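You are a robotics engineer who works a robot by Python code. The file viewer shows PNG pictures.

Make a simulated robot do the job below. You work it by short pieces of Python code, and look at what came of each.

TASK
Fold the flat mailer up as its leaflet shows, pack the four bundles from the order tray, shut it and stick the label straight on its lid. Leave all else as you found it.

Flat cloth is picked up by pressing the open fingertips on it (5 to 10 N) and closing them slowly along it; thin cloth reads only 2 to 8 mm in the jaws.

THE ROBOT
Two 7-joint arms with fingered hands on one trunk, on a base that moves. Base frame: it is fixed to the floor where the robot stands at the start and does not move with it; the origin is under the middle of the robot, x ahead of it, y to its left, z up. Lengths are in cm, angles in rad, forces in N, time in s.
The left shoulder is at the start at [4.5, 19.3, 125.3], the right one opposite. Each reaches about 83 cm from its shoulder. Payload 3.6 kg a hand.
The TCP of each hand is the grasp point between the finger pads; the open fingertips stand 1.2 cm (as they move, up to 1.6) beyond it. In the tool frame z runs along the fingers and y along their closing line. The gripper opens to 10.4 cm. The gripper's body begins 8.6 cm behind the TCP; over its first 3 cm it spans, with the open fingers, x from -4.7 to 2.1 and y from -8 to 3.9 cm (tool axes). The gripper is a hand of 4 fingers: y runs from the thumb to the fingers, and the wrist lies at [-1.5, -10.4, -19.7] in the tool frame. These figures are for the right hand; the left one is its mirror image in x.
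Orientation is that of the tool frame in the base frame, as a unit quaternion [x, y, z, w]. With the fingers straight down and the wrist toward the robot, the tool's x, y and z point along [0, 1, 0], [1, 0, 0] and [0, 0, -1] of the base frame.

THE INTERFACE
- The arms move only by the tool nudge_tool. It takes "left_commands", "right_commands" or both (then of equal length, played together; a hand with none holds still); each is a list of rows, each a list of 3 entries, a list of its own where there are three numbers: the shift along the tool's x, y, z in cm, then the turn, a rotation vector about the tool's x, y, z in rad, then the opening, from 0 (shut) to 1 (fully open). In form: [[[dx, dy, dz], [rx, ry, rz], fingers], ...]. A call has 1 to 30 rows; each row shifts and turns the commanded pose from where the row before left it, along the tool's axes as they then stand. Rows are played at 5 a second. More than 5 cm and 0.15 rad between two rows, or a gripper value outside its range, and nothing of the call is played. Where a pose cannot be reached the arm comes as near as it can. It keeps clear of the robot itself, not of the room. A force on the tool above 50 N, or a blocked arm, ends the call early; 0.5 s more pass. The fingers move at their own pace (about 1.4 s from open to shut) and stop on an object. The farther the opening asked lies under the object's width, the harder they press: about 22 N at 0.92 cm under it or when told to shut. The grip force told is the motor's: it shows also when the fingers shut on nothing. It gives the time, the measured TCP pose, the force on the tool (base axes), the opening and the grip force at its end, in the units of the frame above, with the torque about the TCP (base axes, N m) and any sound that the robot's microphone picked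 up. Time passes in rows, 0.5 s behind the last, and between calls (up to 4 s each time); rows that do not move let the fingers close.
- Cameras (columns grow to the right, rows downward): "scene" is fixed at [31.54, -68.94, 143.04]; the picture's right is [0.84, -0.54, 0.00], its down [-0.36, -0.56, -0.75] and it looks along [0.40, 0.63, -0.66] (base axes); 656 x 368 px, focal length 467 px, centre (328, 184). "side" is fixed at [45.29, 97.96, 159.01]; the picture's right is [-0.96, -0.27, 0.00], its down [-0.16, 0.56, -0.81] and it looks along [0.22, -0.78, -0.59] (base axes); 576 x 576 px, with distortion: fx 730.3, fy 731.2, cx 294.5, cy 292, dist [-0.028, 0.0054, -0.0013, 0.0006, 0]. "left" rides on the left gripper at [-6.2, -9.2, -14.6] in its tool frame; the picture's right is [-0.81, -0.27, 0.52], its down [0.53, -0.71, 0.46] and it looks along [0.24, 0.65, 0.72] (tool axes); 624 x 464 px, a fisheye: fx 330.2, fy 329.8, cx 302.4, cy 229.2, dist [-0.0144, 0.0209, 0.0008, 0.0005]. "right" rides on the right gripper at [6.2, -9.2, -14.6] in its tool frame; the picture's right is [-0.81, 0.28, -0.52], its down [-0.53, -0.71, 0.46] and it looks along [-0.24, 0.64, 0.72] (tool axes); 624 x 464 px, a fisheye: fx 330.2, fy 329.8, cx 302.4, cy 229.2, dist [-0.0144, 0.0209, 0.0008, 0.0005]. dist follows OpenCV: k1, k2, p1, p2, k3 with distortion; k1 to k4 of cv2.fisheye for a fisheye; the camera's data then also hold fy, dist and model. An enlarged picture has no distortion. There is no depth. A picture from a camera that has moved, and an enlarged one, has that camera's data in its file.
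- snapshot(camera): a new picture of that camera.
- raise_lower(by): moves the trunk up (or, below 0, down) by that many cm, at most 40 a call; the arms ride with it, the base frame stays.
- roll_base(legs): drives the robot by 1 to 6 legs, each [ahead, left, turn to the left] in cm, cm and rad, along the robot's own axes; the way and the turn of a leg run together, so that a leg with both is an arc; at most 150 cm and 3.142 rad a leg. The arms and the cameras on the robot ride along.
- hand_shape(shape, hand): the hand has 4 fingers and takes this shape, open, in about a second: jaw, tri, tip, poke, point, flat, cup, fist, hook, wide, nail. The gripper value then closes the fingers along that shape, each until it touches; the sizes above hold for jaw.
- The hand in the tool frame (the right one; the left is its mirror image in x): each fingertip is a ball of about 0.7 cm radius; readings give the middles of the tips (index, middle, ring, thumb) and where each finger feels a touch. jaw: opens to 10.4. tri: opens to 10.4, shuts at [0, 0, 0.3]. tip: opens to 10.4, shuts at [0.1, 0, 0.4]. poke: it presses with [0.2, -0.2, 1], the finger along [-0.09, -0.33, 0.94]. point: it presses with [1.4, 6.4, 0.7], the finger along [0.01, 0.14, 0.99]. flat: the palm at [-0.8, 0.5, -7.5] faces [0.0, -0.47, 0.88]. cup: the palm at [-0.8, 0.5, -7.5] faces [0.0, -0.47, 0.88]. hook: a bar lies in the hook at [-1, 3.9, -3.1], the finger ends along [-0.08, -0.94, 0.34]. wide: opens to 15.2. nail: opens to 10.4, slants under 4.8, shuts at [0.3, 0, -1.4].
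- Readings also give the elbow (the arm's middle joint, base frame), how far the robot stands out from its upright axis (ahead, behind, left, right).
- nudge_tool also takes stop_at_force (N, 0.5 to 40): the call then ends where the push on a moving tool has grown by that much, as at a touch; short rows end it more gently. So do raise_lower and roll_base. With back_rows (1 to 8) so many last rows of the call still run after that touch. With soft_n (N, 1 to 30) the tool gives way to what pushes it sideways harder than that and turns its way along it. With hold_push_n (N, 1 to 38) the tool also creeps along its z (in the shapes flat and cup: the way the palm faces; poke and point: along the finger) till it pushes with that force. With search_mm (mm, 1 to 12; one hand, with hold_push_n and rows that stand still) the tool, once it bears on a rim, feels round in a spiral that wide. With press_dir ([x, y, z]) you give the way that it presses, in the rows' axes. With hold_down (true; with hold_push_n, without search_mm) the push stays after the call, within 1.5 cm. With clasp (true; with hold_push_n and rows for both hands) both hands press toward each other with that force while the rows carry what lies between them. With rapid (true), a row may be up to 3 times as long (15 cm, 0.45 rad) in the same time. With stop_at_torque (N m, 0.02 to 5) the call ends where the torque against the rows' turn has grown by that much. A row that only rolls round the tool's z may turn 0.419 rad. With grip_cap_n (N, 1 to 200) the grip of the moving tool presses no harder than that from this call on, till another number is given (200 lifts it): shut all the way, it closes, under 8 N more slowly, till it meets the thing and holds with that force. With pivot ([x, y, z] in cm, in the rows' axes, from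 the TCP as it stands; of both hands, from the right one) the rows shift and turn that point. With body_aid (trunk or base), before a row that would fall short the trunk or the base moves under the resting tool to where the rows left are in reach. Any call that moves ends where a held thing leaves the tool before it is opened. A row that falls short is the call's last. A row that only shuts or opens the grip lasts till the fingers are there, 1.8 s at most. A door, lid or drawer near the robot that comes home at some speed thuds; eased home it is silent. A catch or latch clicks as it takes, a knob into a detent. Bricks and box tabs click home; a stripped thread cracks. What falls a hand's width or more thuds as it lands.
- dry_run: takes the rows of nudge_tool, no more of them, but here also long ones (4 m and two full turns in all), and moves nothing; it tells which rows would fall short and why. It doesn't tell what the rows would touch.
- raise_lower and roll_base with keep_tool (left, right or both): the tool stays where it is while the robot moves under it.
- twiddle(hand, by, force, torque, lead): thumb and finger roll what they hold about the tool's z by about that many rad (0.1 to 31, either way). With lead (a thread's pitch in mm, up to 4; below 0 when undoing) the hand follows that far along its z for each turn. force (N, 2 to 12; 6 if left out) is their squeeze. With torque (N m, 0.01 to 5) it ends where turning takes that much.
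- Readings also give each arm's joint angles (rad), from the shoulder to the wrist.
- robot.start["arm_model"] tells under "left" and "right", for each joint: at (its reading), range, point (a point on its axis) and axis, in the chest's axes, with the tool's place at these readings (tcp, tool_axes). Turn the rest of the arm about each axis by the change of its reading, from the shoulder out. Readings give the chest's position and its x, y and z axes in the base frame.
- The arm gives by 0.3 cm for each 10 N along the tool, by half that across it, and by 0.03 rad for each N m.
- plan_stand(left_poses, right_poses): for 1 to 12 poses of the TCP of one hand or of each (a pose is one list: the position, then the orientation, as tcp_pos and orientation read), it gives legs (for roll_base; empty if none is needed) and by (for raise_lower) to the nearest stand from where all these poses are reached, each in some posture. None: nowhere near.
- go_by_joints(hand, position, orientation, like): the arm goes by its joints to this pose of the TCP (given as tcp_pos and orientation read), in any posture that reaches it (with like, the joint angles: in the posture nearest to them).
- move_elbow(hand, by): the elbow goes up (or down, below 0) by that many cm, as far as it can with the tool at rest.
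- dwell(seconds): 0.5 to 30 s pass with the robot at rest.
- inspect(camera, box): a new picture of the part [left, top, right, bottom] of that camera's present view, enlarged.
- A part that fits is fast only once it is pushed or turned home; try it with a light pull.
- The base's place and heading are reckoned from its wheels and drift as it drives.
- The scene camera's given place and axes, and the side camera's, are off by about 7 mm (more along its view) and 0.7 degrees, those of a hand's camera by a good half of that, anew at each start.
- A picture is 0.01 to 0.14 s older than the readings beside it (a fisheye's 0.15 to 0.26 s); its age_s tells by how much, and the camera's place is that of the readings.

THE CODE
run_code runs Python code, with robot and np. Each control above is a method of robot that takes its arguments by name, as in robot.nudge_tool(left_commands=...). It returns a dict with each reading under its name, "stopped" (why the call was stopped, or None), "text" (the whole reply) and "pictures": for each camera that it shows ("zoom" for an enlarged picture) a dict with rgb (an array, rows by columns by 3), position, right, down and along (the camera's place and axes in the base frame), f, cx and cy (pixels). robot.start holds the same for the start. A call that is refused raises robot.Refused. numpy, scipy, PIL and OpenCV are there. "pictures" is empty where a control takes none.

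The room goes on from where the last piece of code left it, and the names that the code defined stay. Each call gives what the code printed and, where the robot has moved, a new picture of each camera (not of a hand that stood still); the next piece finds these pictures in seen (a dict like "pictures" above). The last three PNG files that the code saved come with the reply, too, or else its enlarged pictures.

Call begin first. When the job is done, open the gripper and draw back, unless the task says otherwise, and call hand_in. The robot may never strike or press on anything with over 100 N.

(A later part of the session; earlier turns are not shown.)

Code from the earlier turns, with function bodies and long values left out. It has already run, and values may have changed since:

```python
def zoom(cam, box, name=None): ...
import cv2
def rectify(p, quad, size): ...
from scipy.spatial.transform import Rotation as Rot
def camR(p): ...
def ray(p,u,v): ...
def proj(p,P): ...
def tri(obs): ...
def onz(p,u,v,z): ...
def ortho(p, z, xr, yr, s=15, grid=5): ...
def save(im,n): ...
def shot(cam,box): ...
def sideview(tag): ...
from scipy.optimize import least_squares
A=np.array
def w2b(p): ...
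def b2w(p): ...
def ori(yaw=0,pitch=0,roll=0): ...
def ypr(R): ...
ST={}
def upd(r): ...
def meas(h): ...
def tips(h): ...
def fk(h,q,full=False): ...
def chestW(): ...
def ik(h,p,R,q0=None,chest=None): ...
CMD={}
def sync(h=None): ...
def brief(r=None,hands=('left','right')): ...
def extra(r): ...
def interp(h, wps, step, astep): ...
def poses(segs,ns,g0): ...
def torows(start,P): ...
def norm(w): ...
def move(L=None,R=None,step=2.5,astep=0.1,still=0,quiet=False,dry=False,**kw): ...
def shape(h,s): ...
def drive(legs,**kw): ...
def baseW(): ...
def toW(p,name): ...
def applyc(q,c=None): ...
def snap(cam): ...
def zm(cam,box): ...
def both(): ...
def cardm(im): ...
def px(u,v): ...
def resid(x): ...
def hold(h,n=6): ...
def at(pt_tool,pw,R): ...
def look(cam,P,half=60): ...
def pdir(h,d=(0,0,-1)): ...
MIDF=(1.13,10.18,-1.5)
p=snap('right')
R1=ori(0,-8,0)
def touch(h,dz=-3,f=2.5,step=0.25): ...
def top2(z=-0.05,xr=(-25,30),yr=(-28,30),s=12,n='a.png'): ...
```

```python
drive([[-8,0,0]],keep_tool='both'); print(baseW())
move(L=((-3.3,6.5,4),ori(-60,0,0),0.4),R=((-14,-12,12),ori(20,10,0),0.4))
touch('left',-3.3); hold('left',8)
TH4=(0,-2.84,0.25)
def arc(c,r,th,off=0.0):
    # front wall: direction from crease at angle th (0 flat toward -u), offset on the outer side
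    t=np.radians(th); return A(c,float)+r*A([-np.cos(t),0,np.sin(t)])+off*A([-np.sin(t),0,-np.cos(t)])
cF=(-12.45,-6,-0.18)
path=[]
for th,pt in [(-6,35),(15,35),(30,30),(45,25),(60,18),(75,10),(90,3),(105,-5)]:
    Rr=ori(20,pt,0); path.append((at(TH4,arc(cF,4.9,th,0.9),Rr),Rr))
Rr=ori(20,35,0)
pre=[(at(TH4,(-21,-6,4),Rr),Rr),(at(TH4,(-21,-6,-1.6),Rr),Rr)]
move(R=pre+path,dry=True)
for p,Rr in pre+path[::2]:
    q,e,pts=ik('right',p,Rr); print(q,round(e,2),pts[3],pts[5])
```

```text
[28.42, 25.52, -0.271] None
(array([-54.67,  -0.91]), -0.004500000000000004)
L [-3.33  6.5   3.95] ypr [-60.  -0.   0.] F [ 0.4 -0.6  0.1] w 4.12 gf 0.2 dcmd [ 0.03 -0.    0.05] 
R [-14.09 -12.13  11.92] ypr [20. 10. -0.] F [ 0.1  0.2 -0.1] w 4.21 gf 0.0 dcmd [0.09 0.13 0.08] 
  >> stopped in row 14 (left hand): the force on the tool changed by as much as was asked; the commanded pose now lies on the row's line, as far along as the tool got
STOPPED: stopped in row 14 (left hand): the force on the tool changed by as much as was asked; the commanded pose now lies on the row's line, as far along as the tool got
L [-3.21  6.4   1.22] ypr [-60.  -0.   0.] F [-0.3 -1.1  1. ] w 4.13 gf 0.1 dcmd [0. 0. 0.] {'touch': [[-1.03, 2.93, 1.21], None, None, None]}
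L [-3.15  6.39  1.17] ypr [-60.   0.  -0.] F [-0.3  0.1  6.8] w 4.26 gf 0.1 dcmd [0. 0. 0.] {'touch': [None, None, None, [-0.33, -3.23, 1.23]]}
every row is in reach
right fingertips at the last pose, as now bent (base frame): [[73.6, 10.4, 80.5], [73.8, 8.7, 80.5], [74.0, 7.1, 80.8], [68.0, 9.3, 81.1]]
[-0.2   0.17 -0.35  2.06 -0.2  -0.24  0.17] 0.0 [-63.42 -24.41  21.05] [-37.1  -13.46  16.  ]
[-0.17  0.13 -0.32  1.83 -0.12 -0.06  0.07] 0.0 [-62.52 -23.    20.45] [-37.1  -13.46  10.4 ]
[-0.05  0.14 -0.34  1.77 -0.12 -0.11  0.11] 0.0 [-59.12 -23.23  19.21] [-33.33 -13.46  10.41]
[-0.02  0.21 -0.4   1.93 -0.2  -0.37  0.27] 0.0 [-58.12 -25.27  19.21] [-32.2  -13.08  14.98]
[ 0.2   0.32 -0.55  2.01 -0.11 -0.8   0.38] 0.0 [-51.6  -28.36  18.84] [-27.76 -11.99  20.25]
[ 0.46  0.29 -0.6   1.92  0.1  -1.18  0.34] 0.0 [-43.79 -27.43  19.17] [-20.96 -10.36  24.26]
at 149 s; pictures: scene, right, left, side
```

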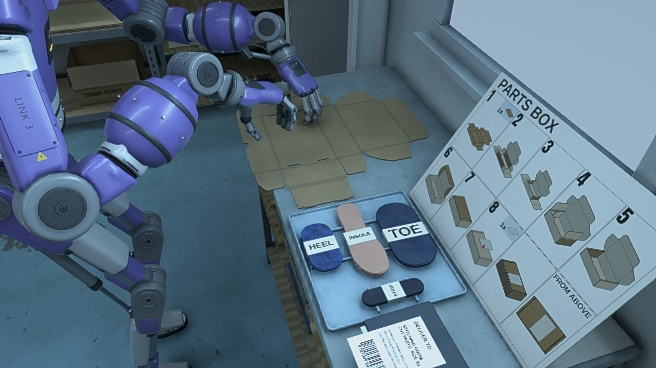

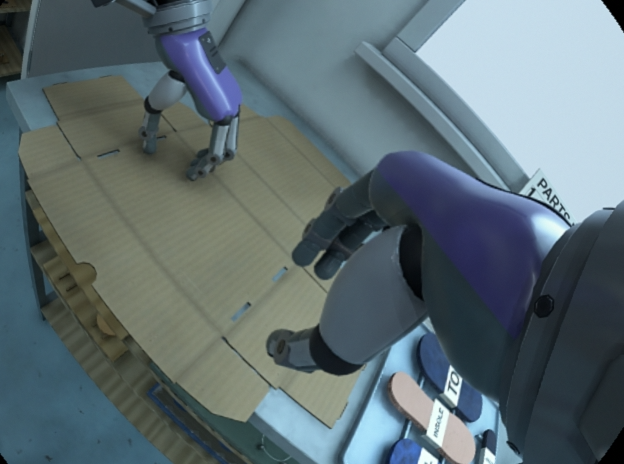

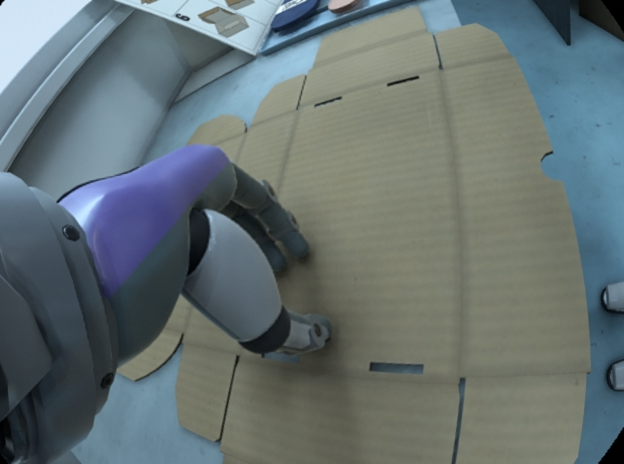

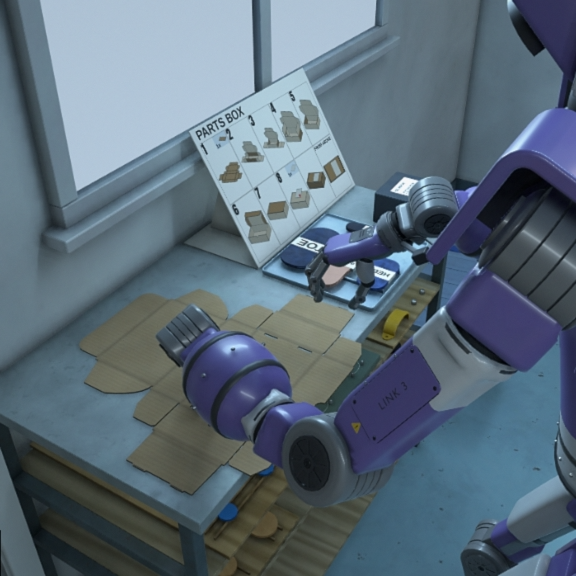

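```python
BX=dict(u=-5.75,v=-0.25,yaw=-0.4,z=-0.18,F=0,B=0,lid=0,tuck=0,dL=0,dR=0,eFL=0,eFR=0,eBL=0,eBR=0,sL=0,sR=0,rL1=0,rL2=0,rR1=0,rR2=0)
def T4(R=np.eye(3),t=(0,0,0)):
    M=np.eye(4);M[:3,:3]=R;M[:3,3]=t;return M
def child(M,pos,head,ang):
    # child frame: x outward from the crease, y along it, z the inner face's normal
    return M@T4(Rot.from_euler('z',head,degrees=True).as_matrix()@Rot.from_euler('y',-ang,degrees=True).as_matrix(),(pos[0],pos[1],0))
def panels(b=None):
    b={**BX,**(b or {})}; P={}
    M=T4(Rot.from_euler('ZYX',[b['yaw'],b.get('pitch',0),b.get('roll',0)],degrees=True).as_matrix(),(b['u'],b['v'],b['z']))
    P['base']=(M,[(-6.65,-11.3),(6.65,-11.3),(6.65,11.3),(-6.65,11.3)])
    for i,(a,c) in enumerate([(1,1),(1,-1),(-1,1),(-1,-1)]): P['slot%d'%i]=(M,[(a*2.1,c*10.42),(a*4.9,c*10.42),(a*4.9,c*10.88),(a*2.1,c*10.88)])
    Fm=child(M,(-6.65,0),180,b['F']); P['F']=(Fm,[(0,-10.95),(6.3,-10.95),(6.3,-1.05),(5.5,-0.7),(5.25,0),(5.5,0.7),(6.3,1.05),(6.3,10.95),(0,10.95)])
    Bm=child(M,(6.65,0),0,b['B']); P['B']=(Bm,[(0,-10.95),(6.3,-10.95),(6.3,10.95),(0,10.95)])
    for n,Mw,sg in [('eFL',Fm,-1),('eFR',Fm,1),('eBL',Bm,1),('eBR',Bm,-1)]:
        P[n]=(child(Mw,(0,sg*10.95),sg*90,b[n]),[(x,-sg*y) for x,y in[(0,0.3),(6.0,0.3),(6.2,0.7),(6.2,4.5),(3.8,5.8),(0,6.05)]])
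    Lm=child(Bm,(6.3,0),0,b['lid']); P['lid']=(Lm,[(0,-10.25),(12.85,-10.25),(12.85,10.25),(0,10.25)])
    P['tuck']=(child(Lm,(12.85,0),0,b['tuck']),[(0,-9.8),(4,-9.7),(5.2,-9.1),(5.7,-7.9),(5.7,7.9),(5.2,9.1),(4,9.7),(0,9.8)])
    for n,sg in[('dL',1),('dR',-1)]:
        P[n]=(child(Lm,(0,sg*10.25),sg*90,b[n]),[(x,-sg*y) for x,y in[(0,0.3),(1,0.5),(2.7,1.7),(4.5,3.9),(5.5,6),(5.5,10.6),(0,12.3)]])
    for s,sg in[('L',1),('R',-1)]:
        S1=child(M,(0,sg*11.35),sg*90,b['s'+s]); P['s'+s]=(S1,[(0,-6.65),(6.3,-6.65),(6.3,6.65),(0,6.65)])
        S2=child(S1,(6.3,0),0,b['r'+s+'1']); P['r'+s]=(S2,[(0,-6.35),(0.75,-6.35),(0.75,6.35),(0,6.35)])
        S3=child(S2,(0.75,0),0,b['r'+s+'2']); P['i'+s]=(S3,[(0,-6.3),(6,-6.0),(6,-4.6),(6.3,-4.5),(6.3,-2.5),(6,-2.4),(6,2.4),(6.3,2.5),(6.3,4.5),(6,4.6),(6,6.0),(0,6.3)])
    return P
def pp(n,x,y,z=0,b=None): return (panels(b)[n][0]@[x,y,z,1])[:3]
def overlay(p,b=None,only=None,sc=1,col=(255,40,40)):
    im=cv2.resize(p['rgb'],None,fx=sc,fy=sc,interpolation=cv2.INTER_CUBIC) if sc!=1 else p['rgb'].copy()
    for n,(M,poly) in panels(b).items():
        if only and n not in only: continue
        Q=A([[x,y,0,1] for x,y in poly+poly[:1]])@M.T
        for a,c in zip(Q[:-1,:3],Q[1:,:3]):
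            L=np.linspace(a,c,max(2,int(np.linalg.norm(a-c)*2.5)))
            L=L[(L-p['position'])@p['along']>1]
            for u,v in (proj(p,L)+0.5)*sc-0.5 if len(L) else []:
                if 0<=u<im.shape[1] and 0<=v<im.shape[0]: cv2.circle(im,(int(u*16),int(v*16)),14,col,-1,cv2.LINE_AA,4)
    return im
def hcat(ims):
    H=max(i.shape[0] for i in ims); return np.hstack([np.pad(i,((0,H-i.shape[0]),(0,0),(0,0))) for i in ims])
move(R=pre,step=2)
save(hcat([overlay(snap('left'),sc=1.5),overlay(snap('right'),sc=1.5)]),'a.png')
for w in path[:4]:
    r=move(R=w,step=0.6,astep=0.05,stop_at_force=12,still=4)
    if r['stopped']: break
save(hcat([overlay(snap('left'),dict(F=45),sc=1.5),overlay(snap('right'),dict(F=45),sc=1.5)]),'b.png')
```

```text
R [-18.91  -5.32   0.19] ypr [20. 35.  0.] F [-0.9 -1.1  0.2] w 4.22 gf 0.1 dcmd [-0.04  0.06  0.04] 
R [-15.39  -5.23   0.36] ypr [20. 35.  0.] F [-1.6 -0.4 -0.9] w 4.21 gf 0.1 dcmd [ 0.21 -0.03 -0.11] {'touch': [None, None, None, [-0.27, -3.0, -1.33]]}
R [-15.43  -5.32   2.06] ypr [20. 35.  0.] F [-0.   0.1 -2.8] w 4.22 gf 0.1 dcmd [ 0.07  0.07 -0.01] {'touch': [None, None, None, [-0.17, -2.76, -1.11]]}
R [-15.16  -5.18   3.27] ypr [20. 30. -0.] F [-1.2 -0.6 -2.9] w 4.21 gf 0.1 dcmd [ 0.21 -0.03 -0.14] {'touch': [None, None, None, [-0.12, -2.8, -1.06]]}
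R [-14.54  -5.42   4.11] ypr [20. 25.  0.] F [-3.6 -2.4 -2.5] w 4.27 gf 0.1 dcmd [ 0.3   0.26 -0.03] {'touch': [None, None, None, [-0.08, -2.73, -1.21]]}
at 160 s; pictures: scene, right, left, side, a.png, b.png
```

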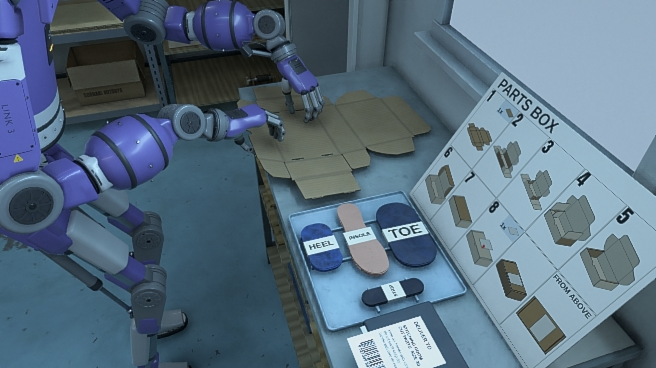

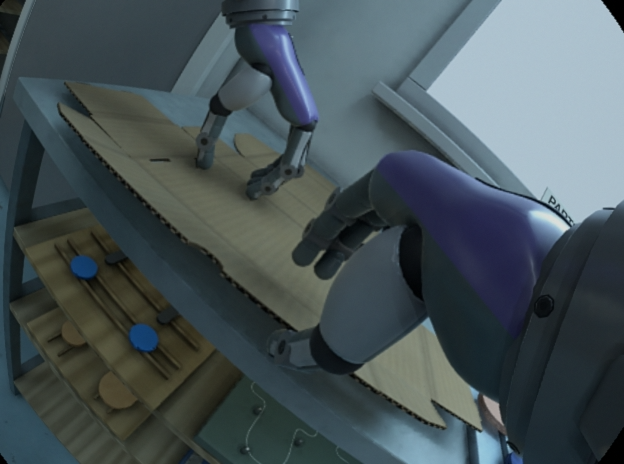

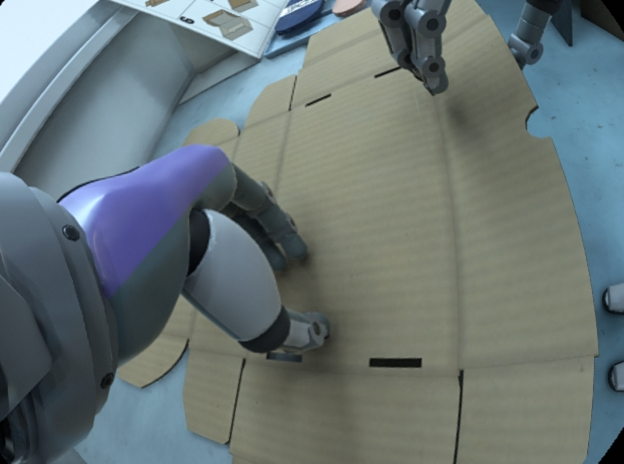

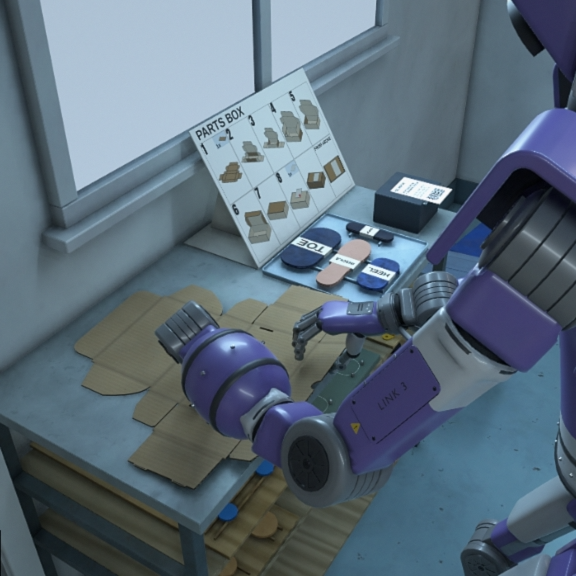

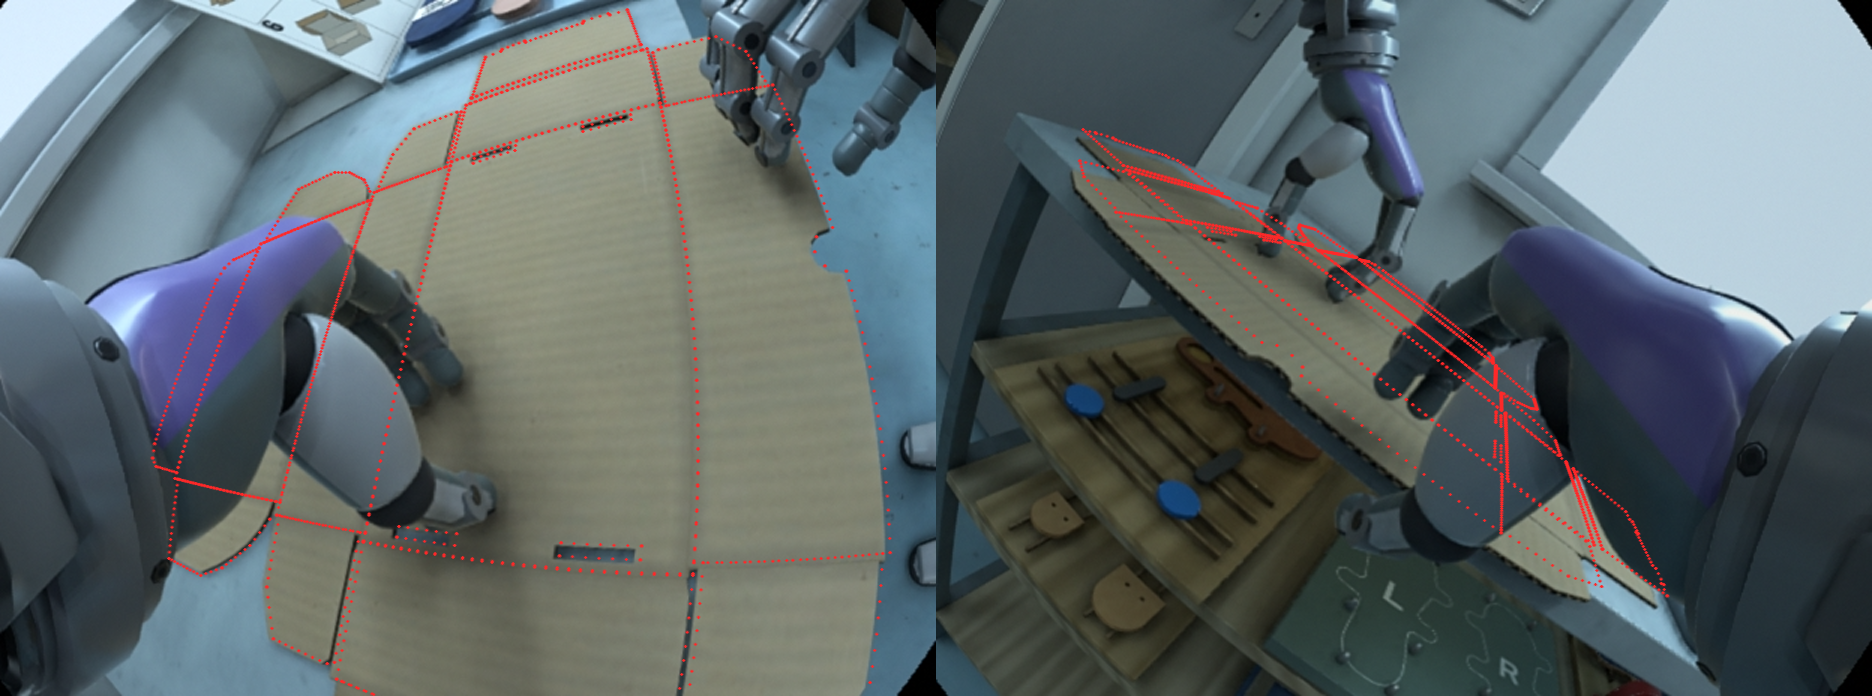

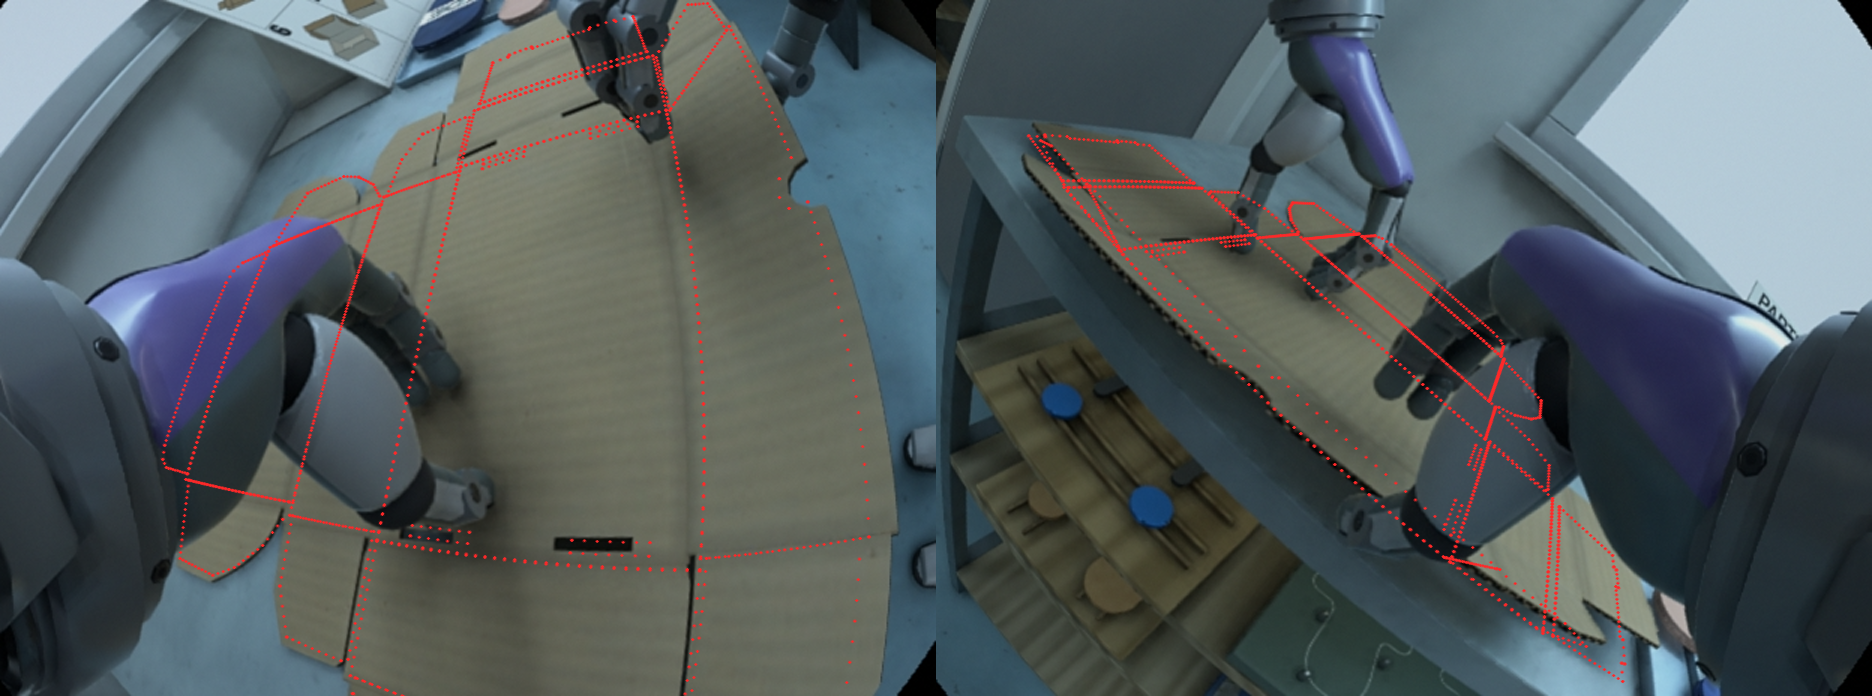

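```python
move(R=[path[2],path[1],path[0],pre[1]],step=0.8,astep=0.05)
move(L=[(CMD['left'][0]+[0,0,5],None),((-9.3,3.2,5),ori(-85,0,0))],still=2)
save(hcat([overlay(snap('left'),sc=1.5),overlay(snap('right'),sc=1.5)]),'a.png')
```

```text
R [-18.92  -5.29   0.34] ypr [20. 35. -0.] F [-0.2 -0.8  0.3] w 4.2 gf 0.1 dcmd [-0.03  0.03 -0.11] 
L [-9.44  3.34  4.51] ypr [-85.  -0.  -0.] F [-0.7 -0.1 -0.2] w 4.12 gf 0.2 dcmd [ 0.14 -0.14  0.49]
at 164 s; pictures: scene, right, left, side, a.png
```

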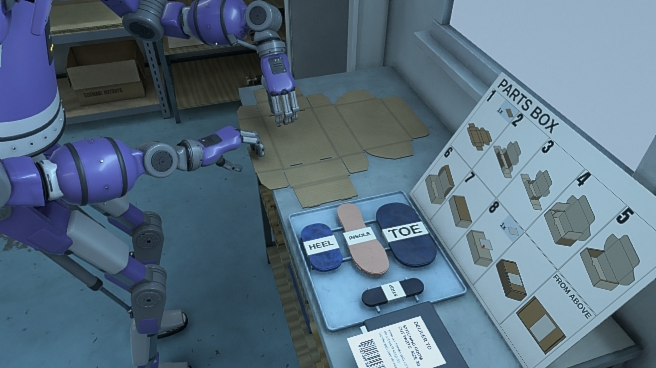

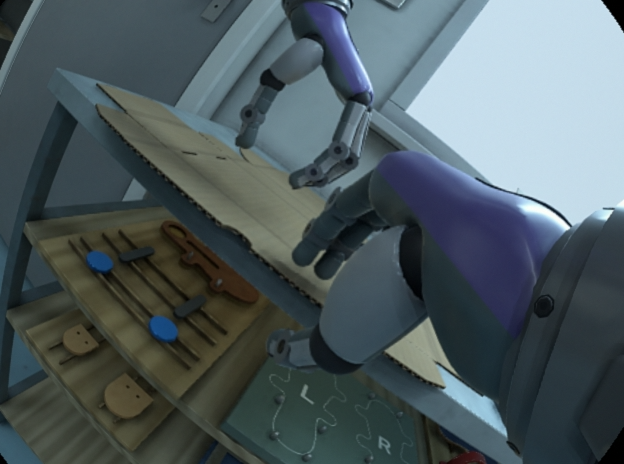

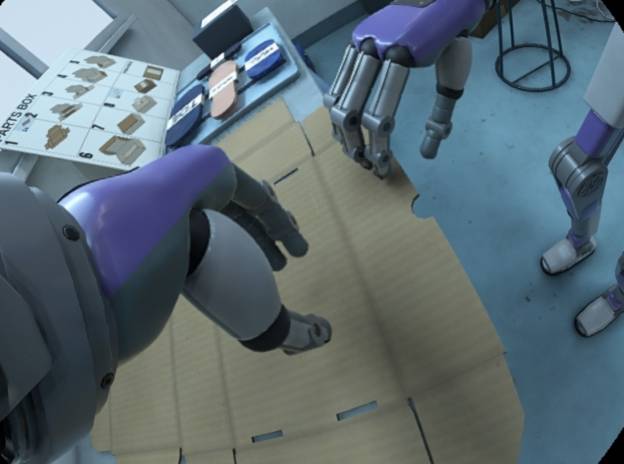

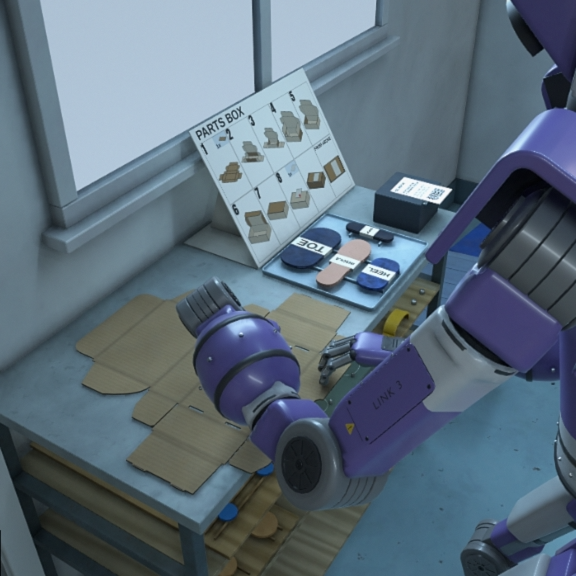

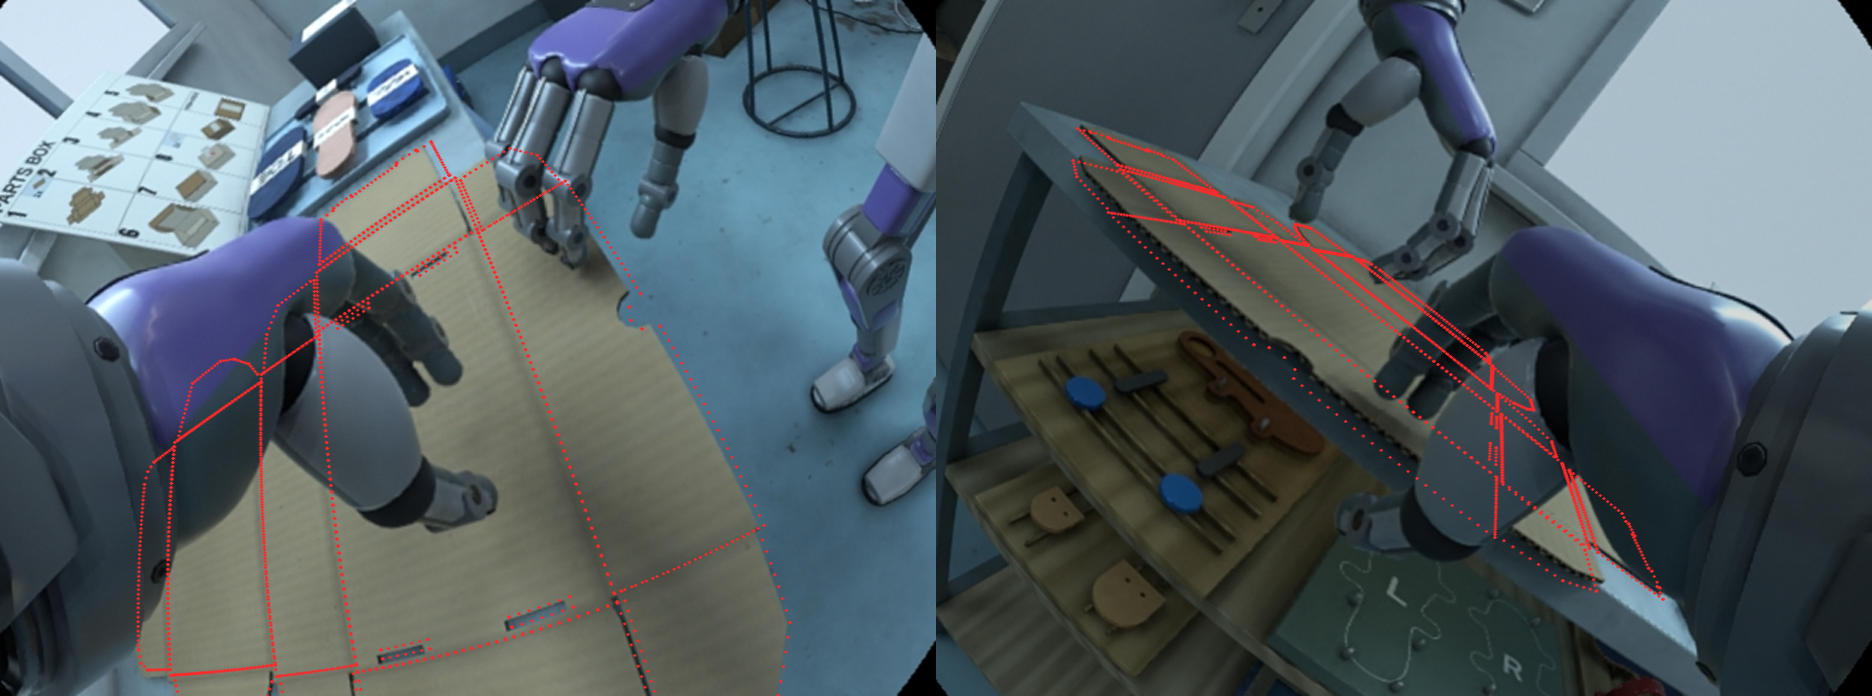

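```python
BX['u']=-5.5
touch('left',-4.2); hold('left',15)
cF=(-12.15,-6.5,-0.18)
path=[]
for th,pt in [(0,35),(15,35),(30,30),(45,25),(60,18),(75,10),(90,3),(105,-5)]:
    Rr=ori(15,pt,0); path.append((at(TH4,arc(cF,5.0,th,0.9),Rr),Rr))
for w in path[:5]:
    r=move(R=w,step=0.6,astep=0.05,stop_at_force=12,still=4)
    if r['stopped']: break
brief(hands=['left'])
save(hcat([overlay(snap('left'),dict(F=60),sc=1.5),overlay(snap('right'),dict(F=60),sc=1.5)]),'b.png')
```

```text
>> stopped in row 16 (left hand): the force on the tool changed by as much as was asked; the commanded pose now lies on the row's line, as far along as the tool got
STOPPED: stopped in row 16 (left hand): the force on the tool changed by as much as was asked; the commanded pose now lies on the row's line, as far along as the tool got
L [-9.54  3.36  1.26] ypr [-85.  -0.  -0.] F [-1.1 -0.7 -0.2] w 4.1 gf 0.1 dcmd [0. 0. 0.] 
L [-9.4   3.16  1.2 ] ypr [-85.   0.  -0.] F [-2.1  1.  14.2] w 4.21 gf 0.2 dcmd [0. 0. 0.] {'touch': [[-0.96, 2.79, 1.16], [0.75, 2.54, 1.24], None, [-0.31, -3.2, 1.13]]}
R [-15.13  -6.     0.9 ] ypr [15. 35. -0.] F [-1.6  0.4 -0.8] w 4.24 gf 0.0 dcmd [ 0.09  0.06 -0.15] {'touch': [None, None, None, [-0.07, -2.79, -1.12]]}
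R [-15.05  -5.91   2.18] ypr [15. 35. -0.] F [-1.1  0.  -3.1] w 4.19 gf 0.1 dcmd [-0.05 -0.02 -0.1 ] {'touch': [None, None, None, [-0.08, -2.78, -0.86]]}
R [-14.72  -6.12   3.23] ypr [15. 30.  0.] F [-1.2 -0.1 -4.7] w 4.07 gf 0.0 dcmd [ 0.04  0.23 -0.05] {'touch': [None, None, None, [-0.09, -2.65, -0.77]]}
R [-14.    -5.97   4.12] ypr [15. 25. -0.] F [-0.6  0.  -5.2] w 4.15 gf 0.2 dcmd [0.06 0.11 0.03] {'touch': [None, None, None, [-0.16, -2.53, -0.61]]}
R [-12.96  -5.92   4.92] ypr [15. 18.  0.] F [-2.1 -0.5 -4.4] w 4.23 gf 0.1 dcmd [ 0.06  0.1  -0.1 ] {'touch': [None, None, None, [-0.09, -2.46, -0.18]]}
L [-9.34  3.11  1.18] ypr [-85.  -0.   0.] F [ 0.6 -0.8 15.5] w 4.33 gf 0.2 dcmd [-0.06  0.04  0.02] {'touch': [[-1.04, 2.8, 1.05], [0.67, 2.54, 1.16], None, [-0.37, -3.22, 1.16]]}
at 180 s; pictures: scene, right, left, side, b.png
```

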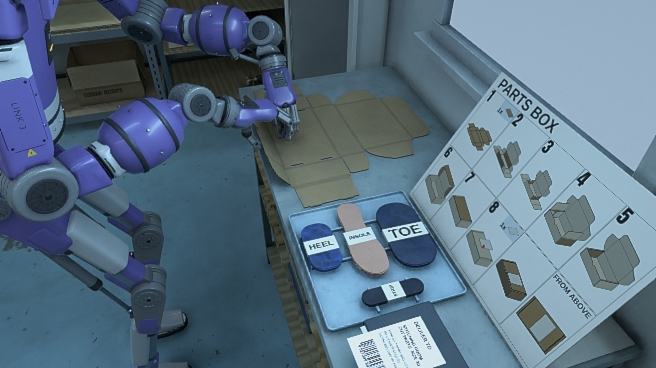

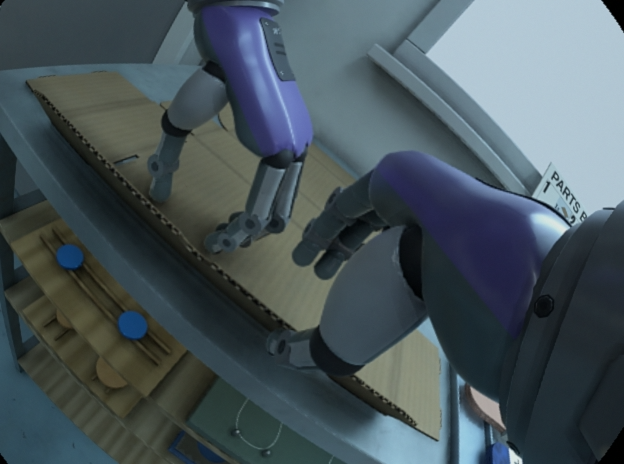

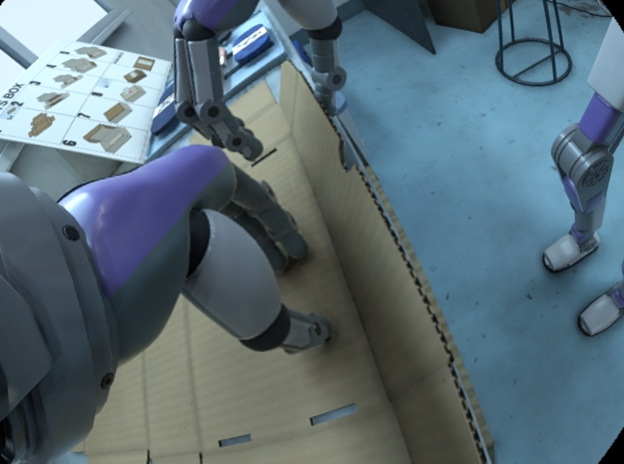

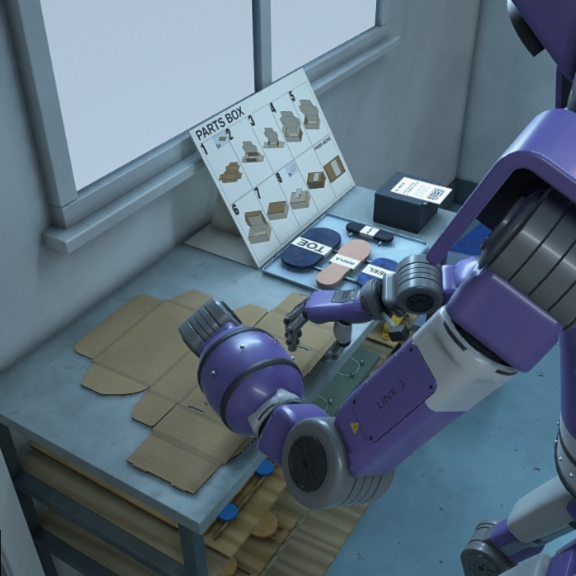

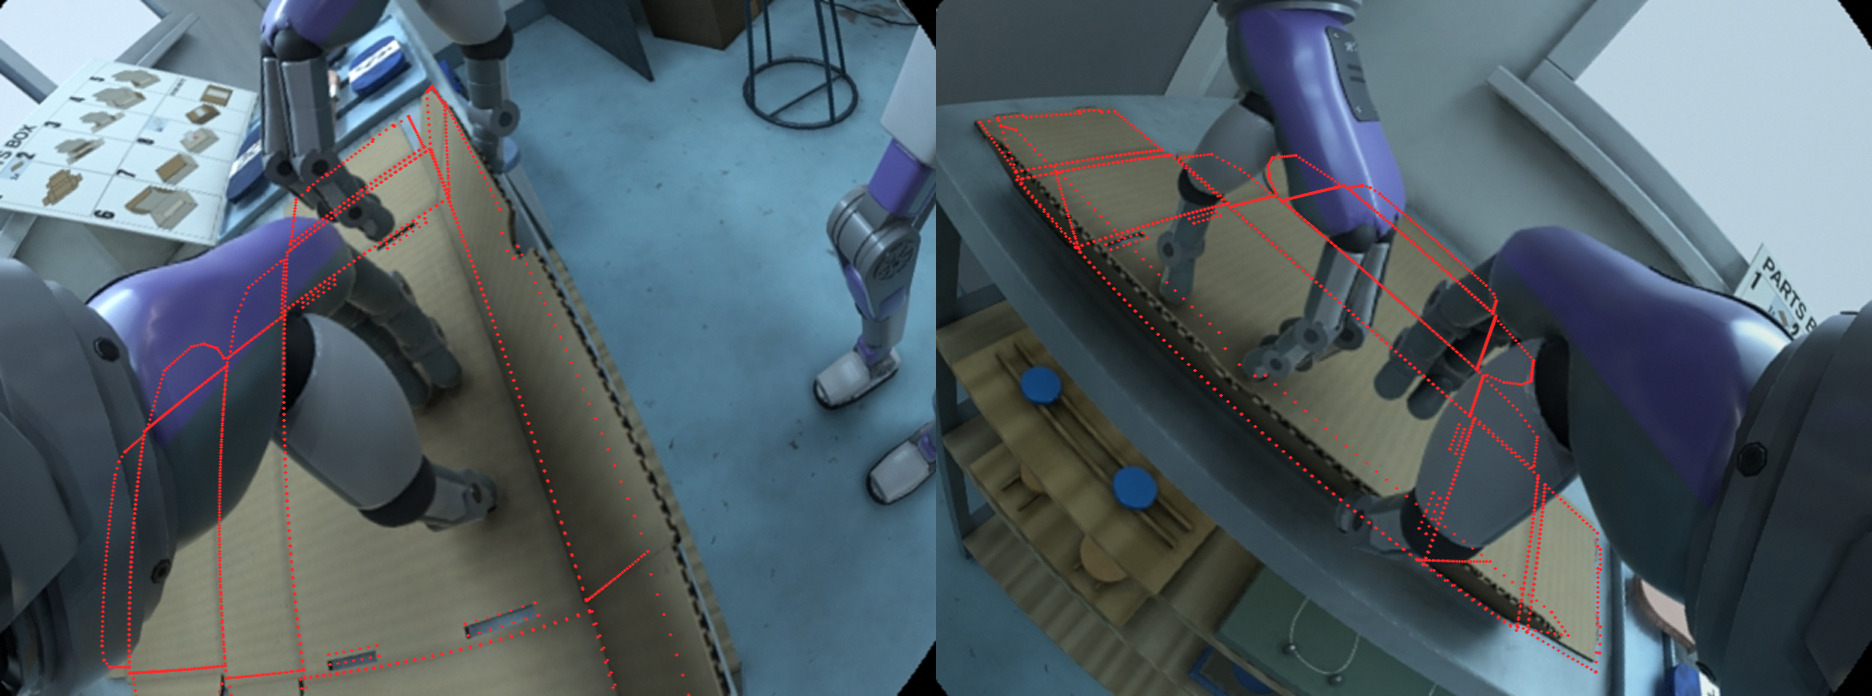

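```python
for w in path[5:7]:
    r=move(R=w,step=0.6,astep=0.05,stop_at_force=12,still=4)
    if r['stopped']: break
i1=overlay(snap('left'),dict(F=88),sc=1.5)
Rr=ori(15,12,0)
move(R=[(at(TH4,arc(cF,5.0,70,1.2),Rr),Rr),(at(TH4,arc(cF,5.0,45,1.6),Rr),Rr)],step=0.6,still=5)
pl=snap('left');pr=snap('right')
save(hcat([i1,overlay(pl,dict(F=65),sc=1.5)]),'b.png')
```

```text
R [-11.76  -5.85   5.33] ypr [15. 10. -0.] F [-3.6 -0.2 -2.3] w 4.15 gf 0.1 dcmd [ 0.11  0.07 -0.17] {'touch': [None, None, None, [-0.1, -2.28, 0.11]]}
R [-10.38  -5.88   5.46] ypr [15.  3. -0.] F [-3.  -0.5 -2.3] w 4.15 gf 0.0 dcmd [ 0.05  0.11 -0.24] {'touch': [None, None, None, [-0.15, -2.32, 0.06]]}
R [-14.21  -5.8    3.32] ypr [15. 12. -0.] F [ 0.1 -0.1 -0.3] w 4.2 gf 0.0 dcmd [ 0.02  0.   -0.26]
at 186 s; pictures: scene, right, side, b.png
```

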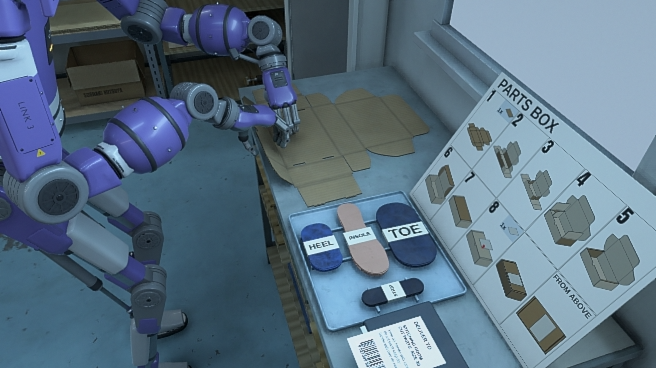

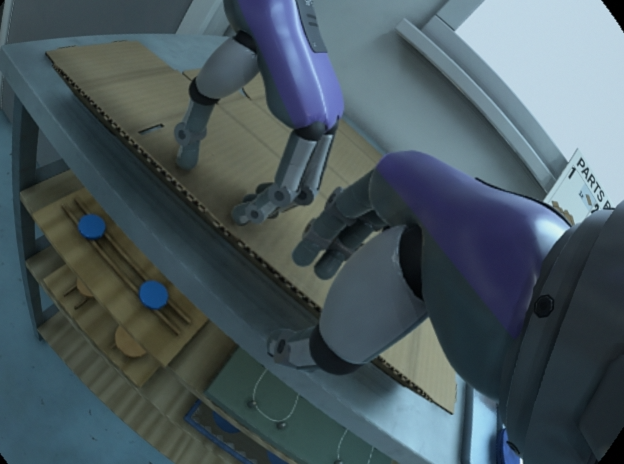

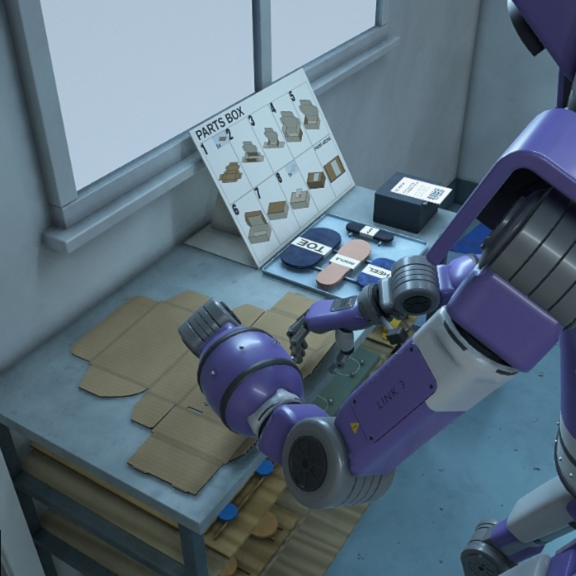

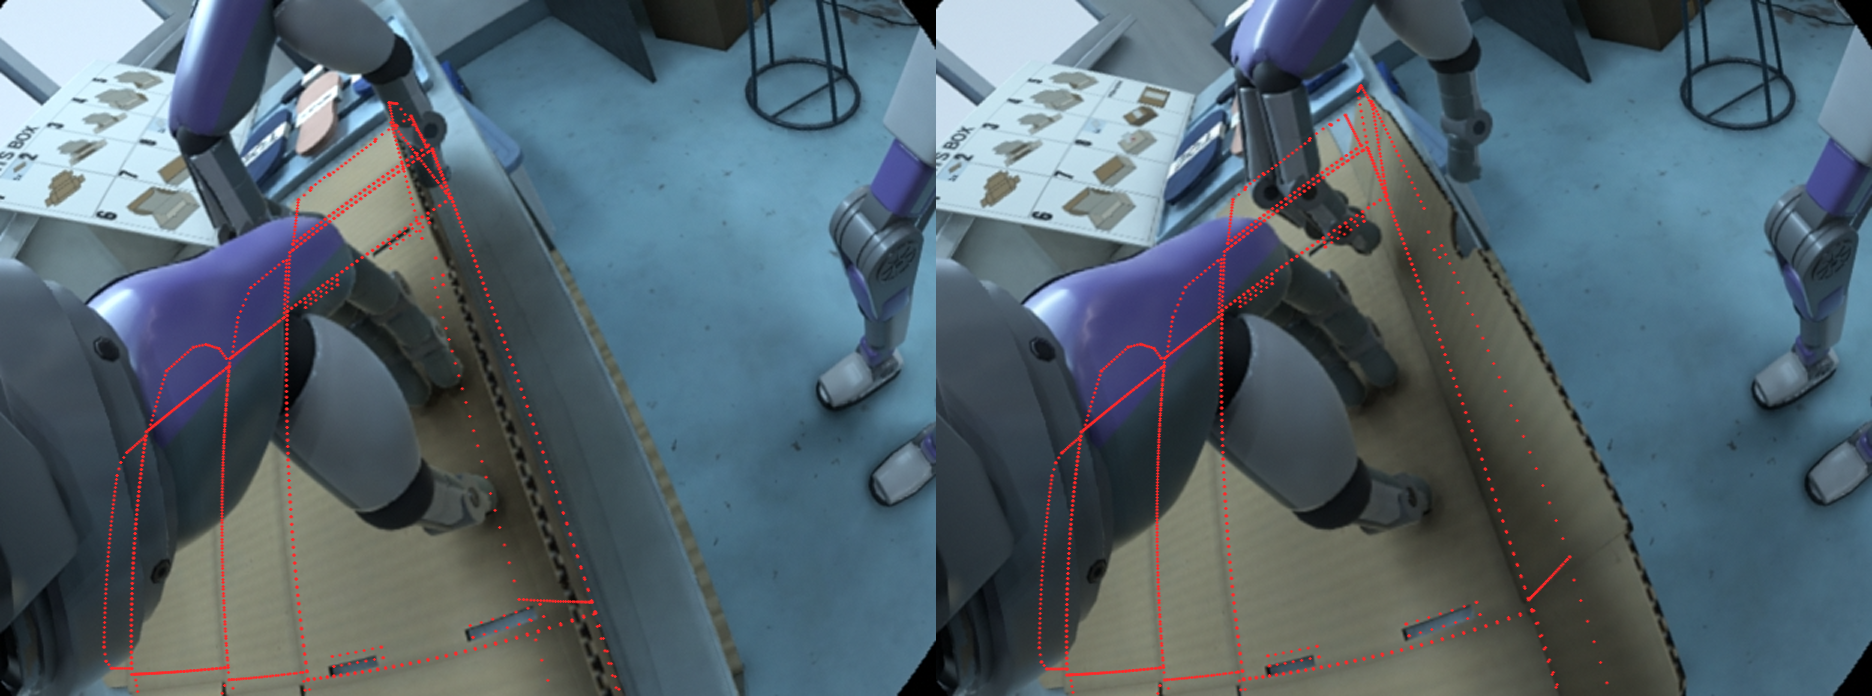

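```python
def fit(keys,obs,apply=True,prior=None):
    def f(x):
        b=dict(zip(keys,x)); P=panels(b); out=[]
        for p,n,xy,uv in obs:
            X=(P[n][0]@[xy[0],xy[1],xy[2] if len(xy)>2 else 0,1])[:3]; o,d=ray(p,*uv); out+=list(np.cross(X-o,d))
        out+=[0.002*(xi-BX.get(k,0)) for k,xi in zip(keys,x)]
        return A(out)
    s=least_squares(f,[BX.get(k,0) for k in keys])
    print({k:round(v,2) for k,v in zip(keys,s.x)},'res',np.linalg.norm(s.fun[:3*len(obs)].reshape(-1,3),axis=1).round(2))
    if apply: BX.update(dict(zip(keys,map(float,s.x))))
move(L=[(CMD['left'][0]+[0,0,4],None),((-4,7,11),ori(-70,0,0),1.0)],R=[(CMD['right'][0]+[-2,0,0],None),((-19,-12,10),ori(15,5,0),0.0)])
pl=snap('left');pr=snap('right')
BX['F']=55
save(hcat([overlay(pl,sc=1.5),overlay(pr,sc=1.5)]),'b.png')
top2(xr=(-22,30),yr=(-28,28),s=14)
```

```text
L [-4.09  7.06 10.19] ypr [-70.  -0.   0.] F [-0.   0.1 -0.3] w 10.39 gf 0.1 dcmd [ 0.09 -0.06  0.81] 
R [-18.89 -12.01  10.05] ypr [15.  5.  0.] F [ 0.5  0.1 -0.4] w 1.09 gf 0.0 dcmd [-0.11  0.01 -0.05]
at 188 s; pictures: scene, right, left, side, b.png, a.png
```

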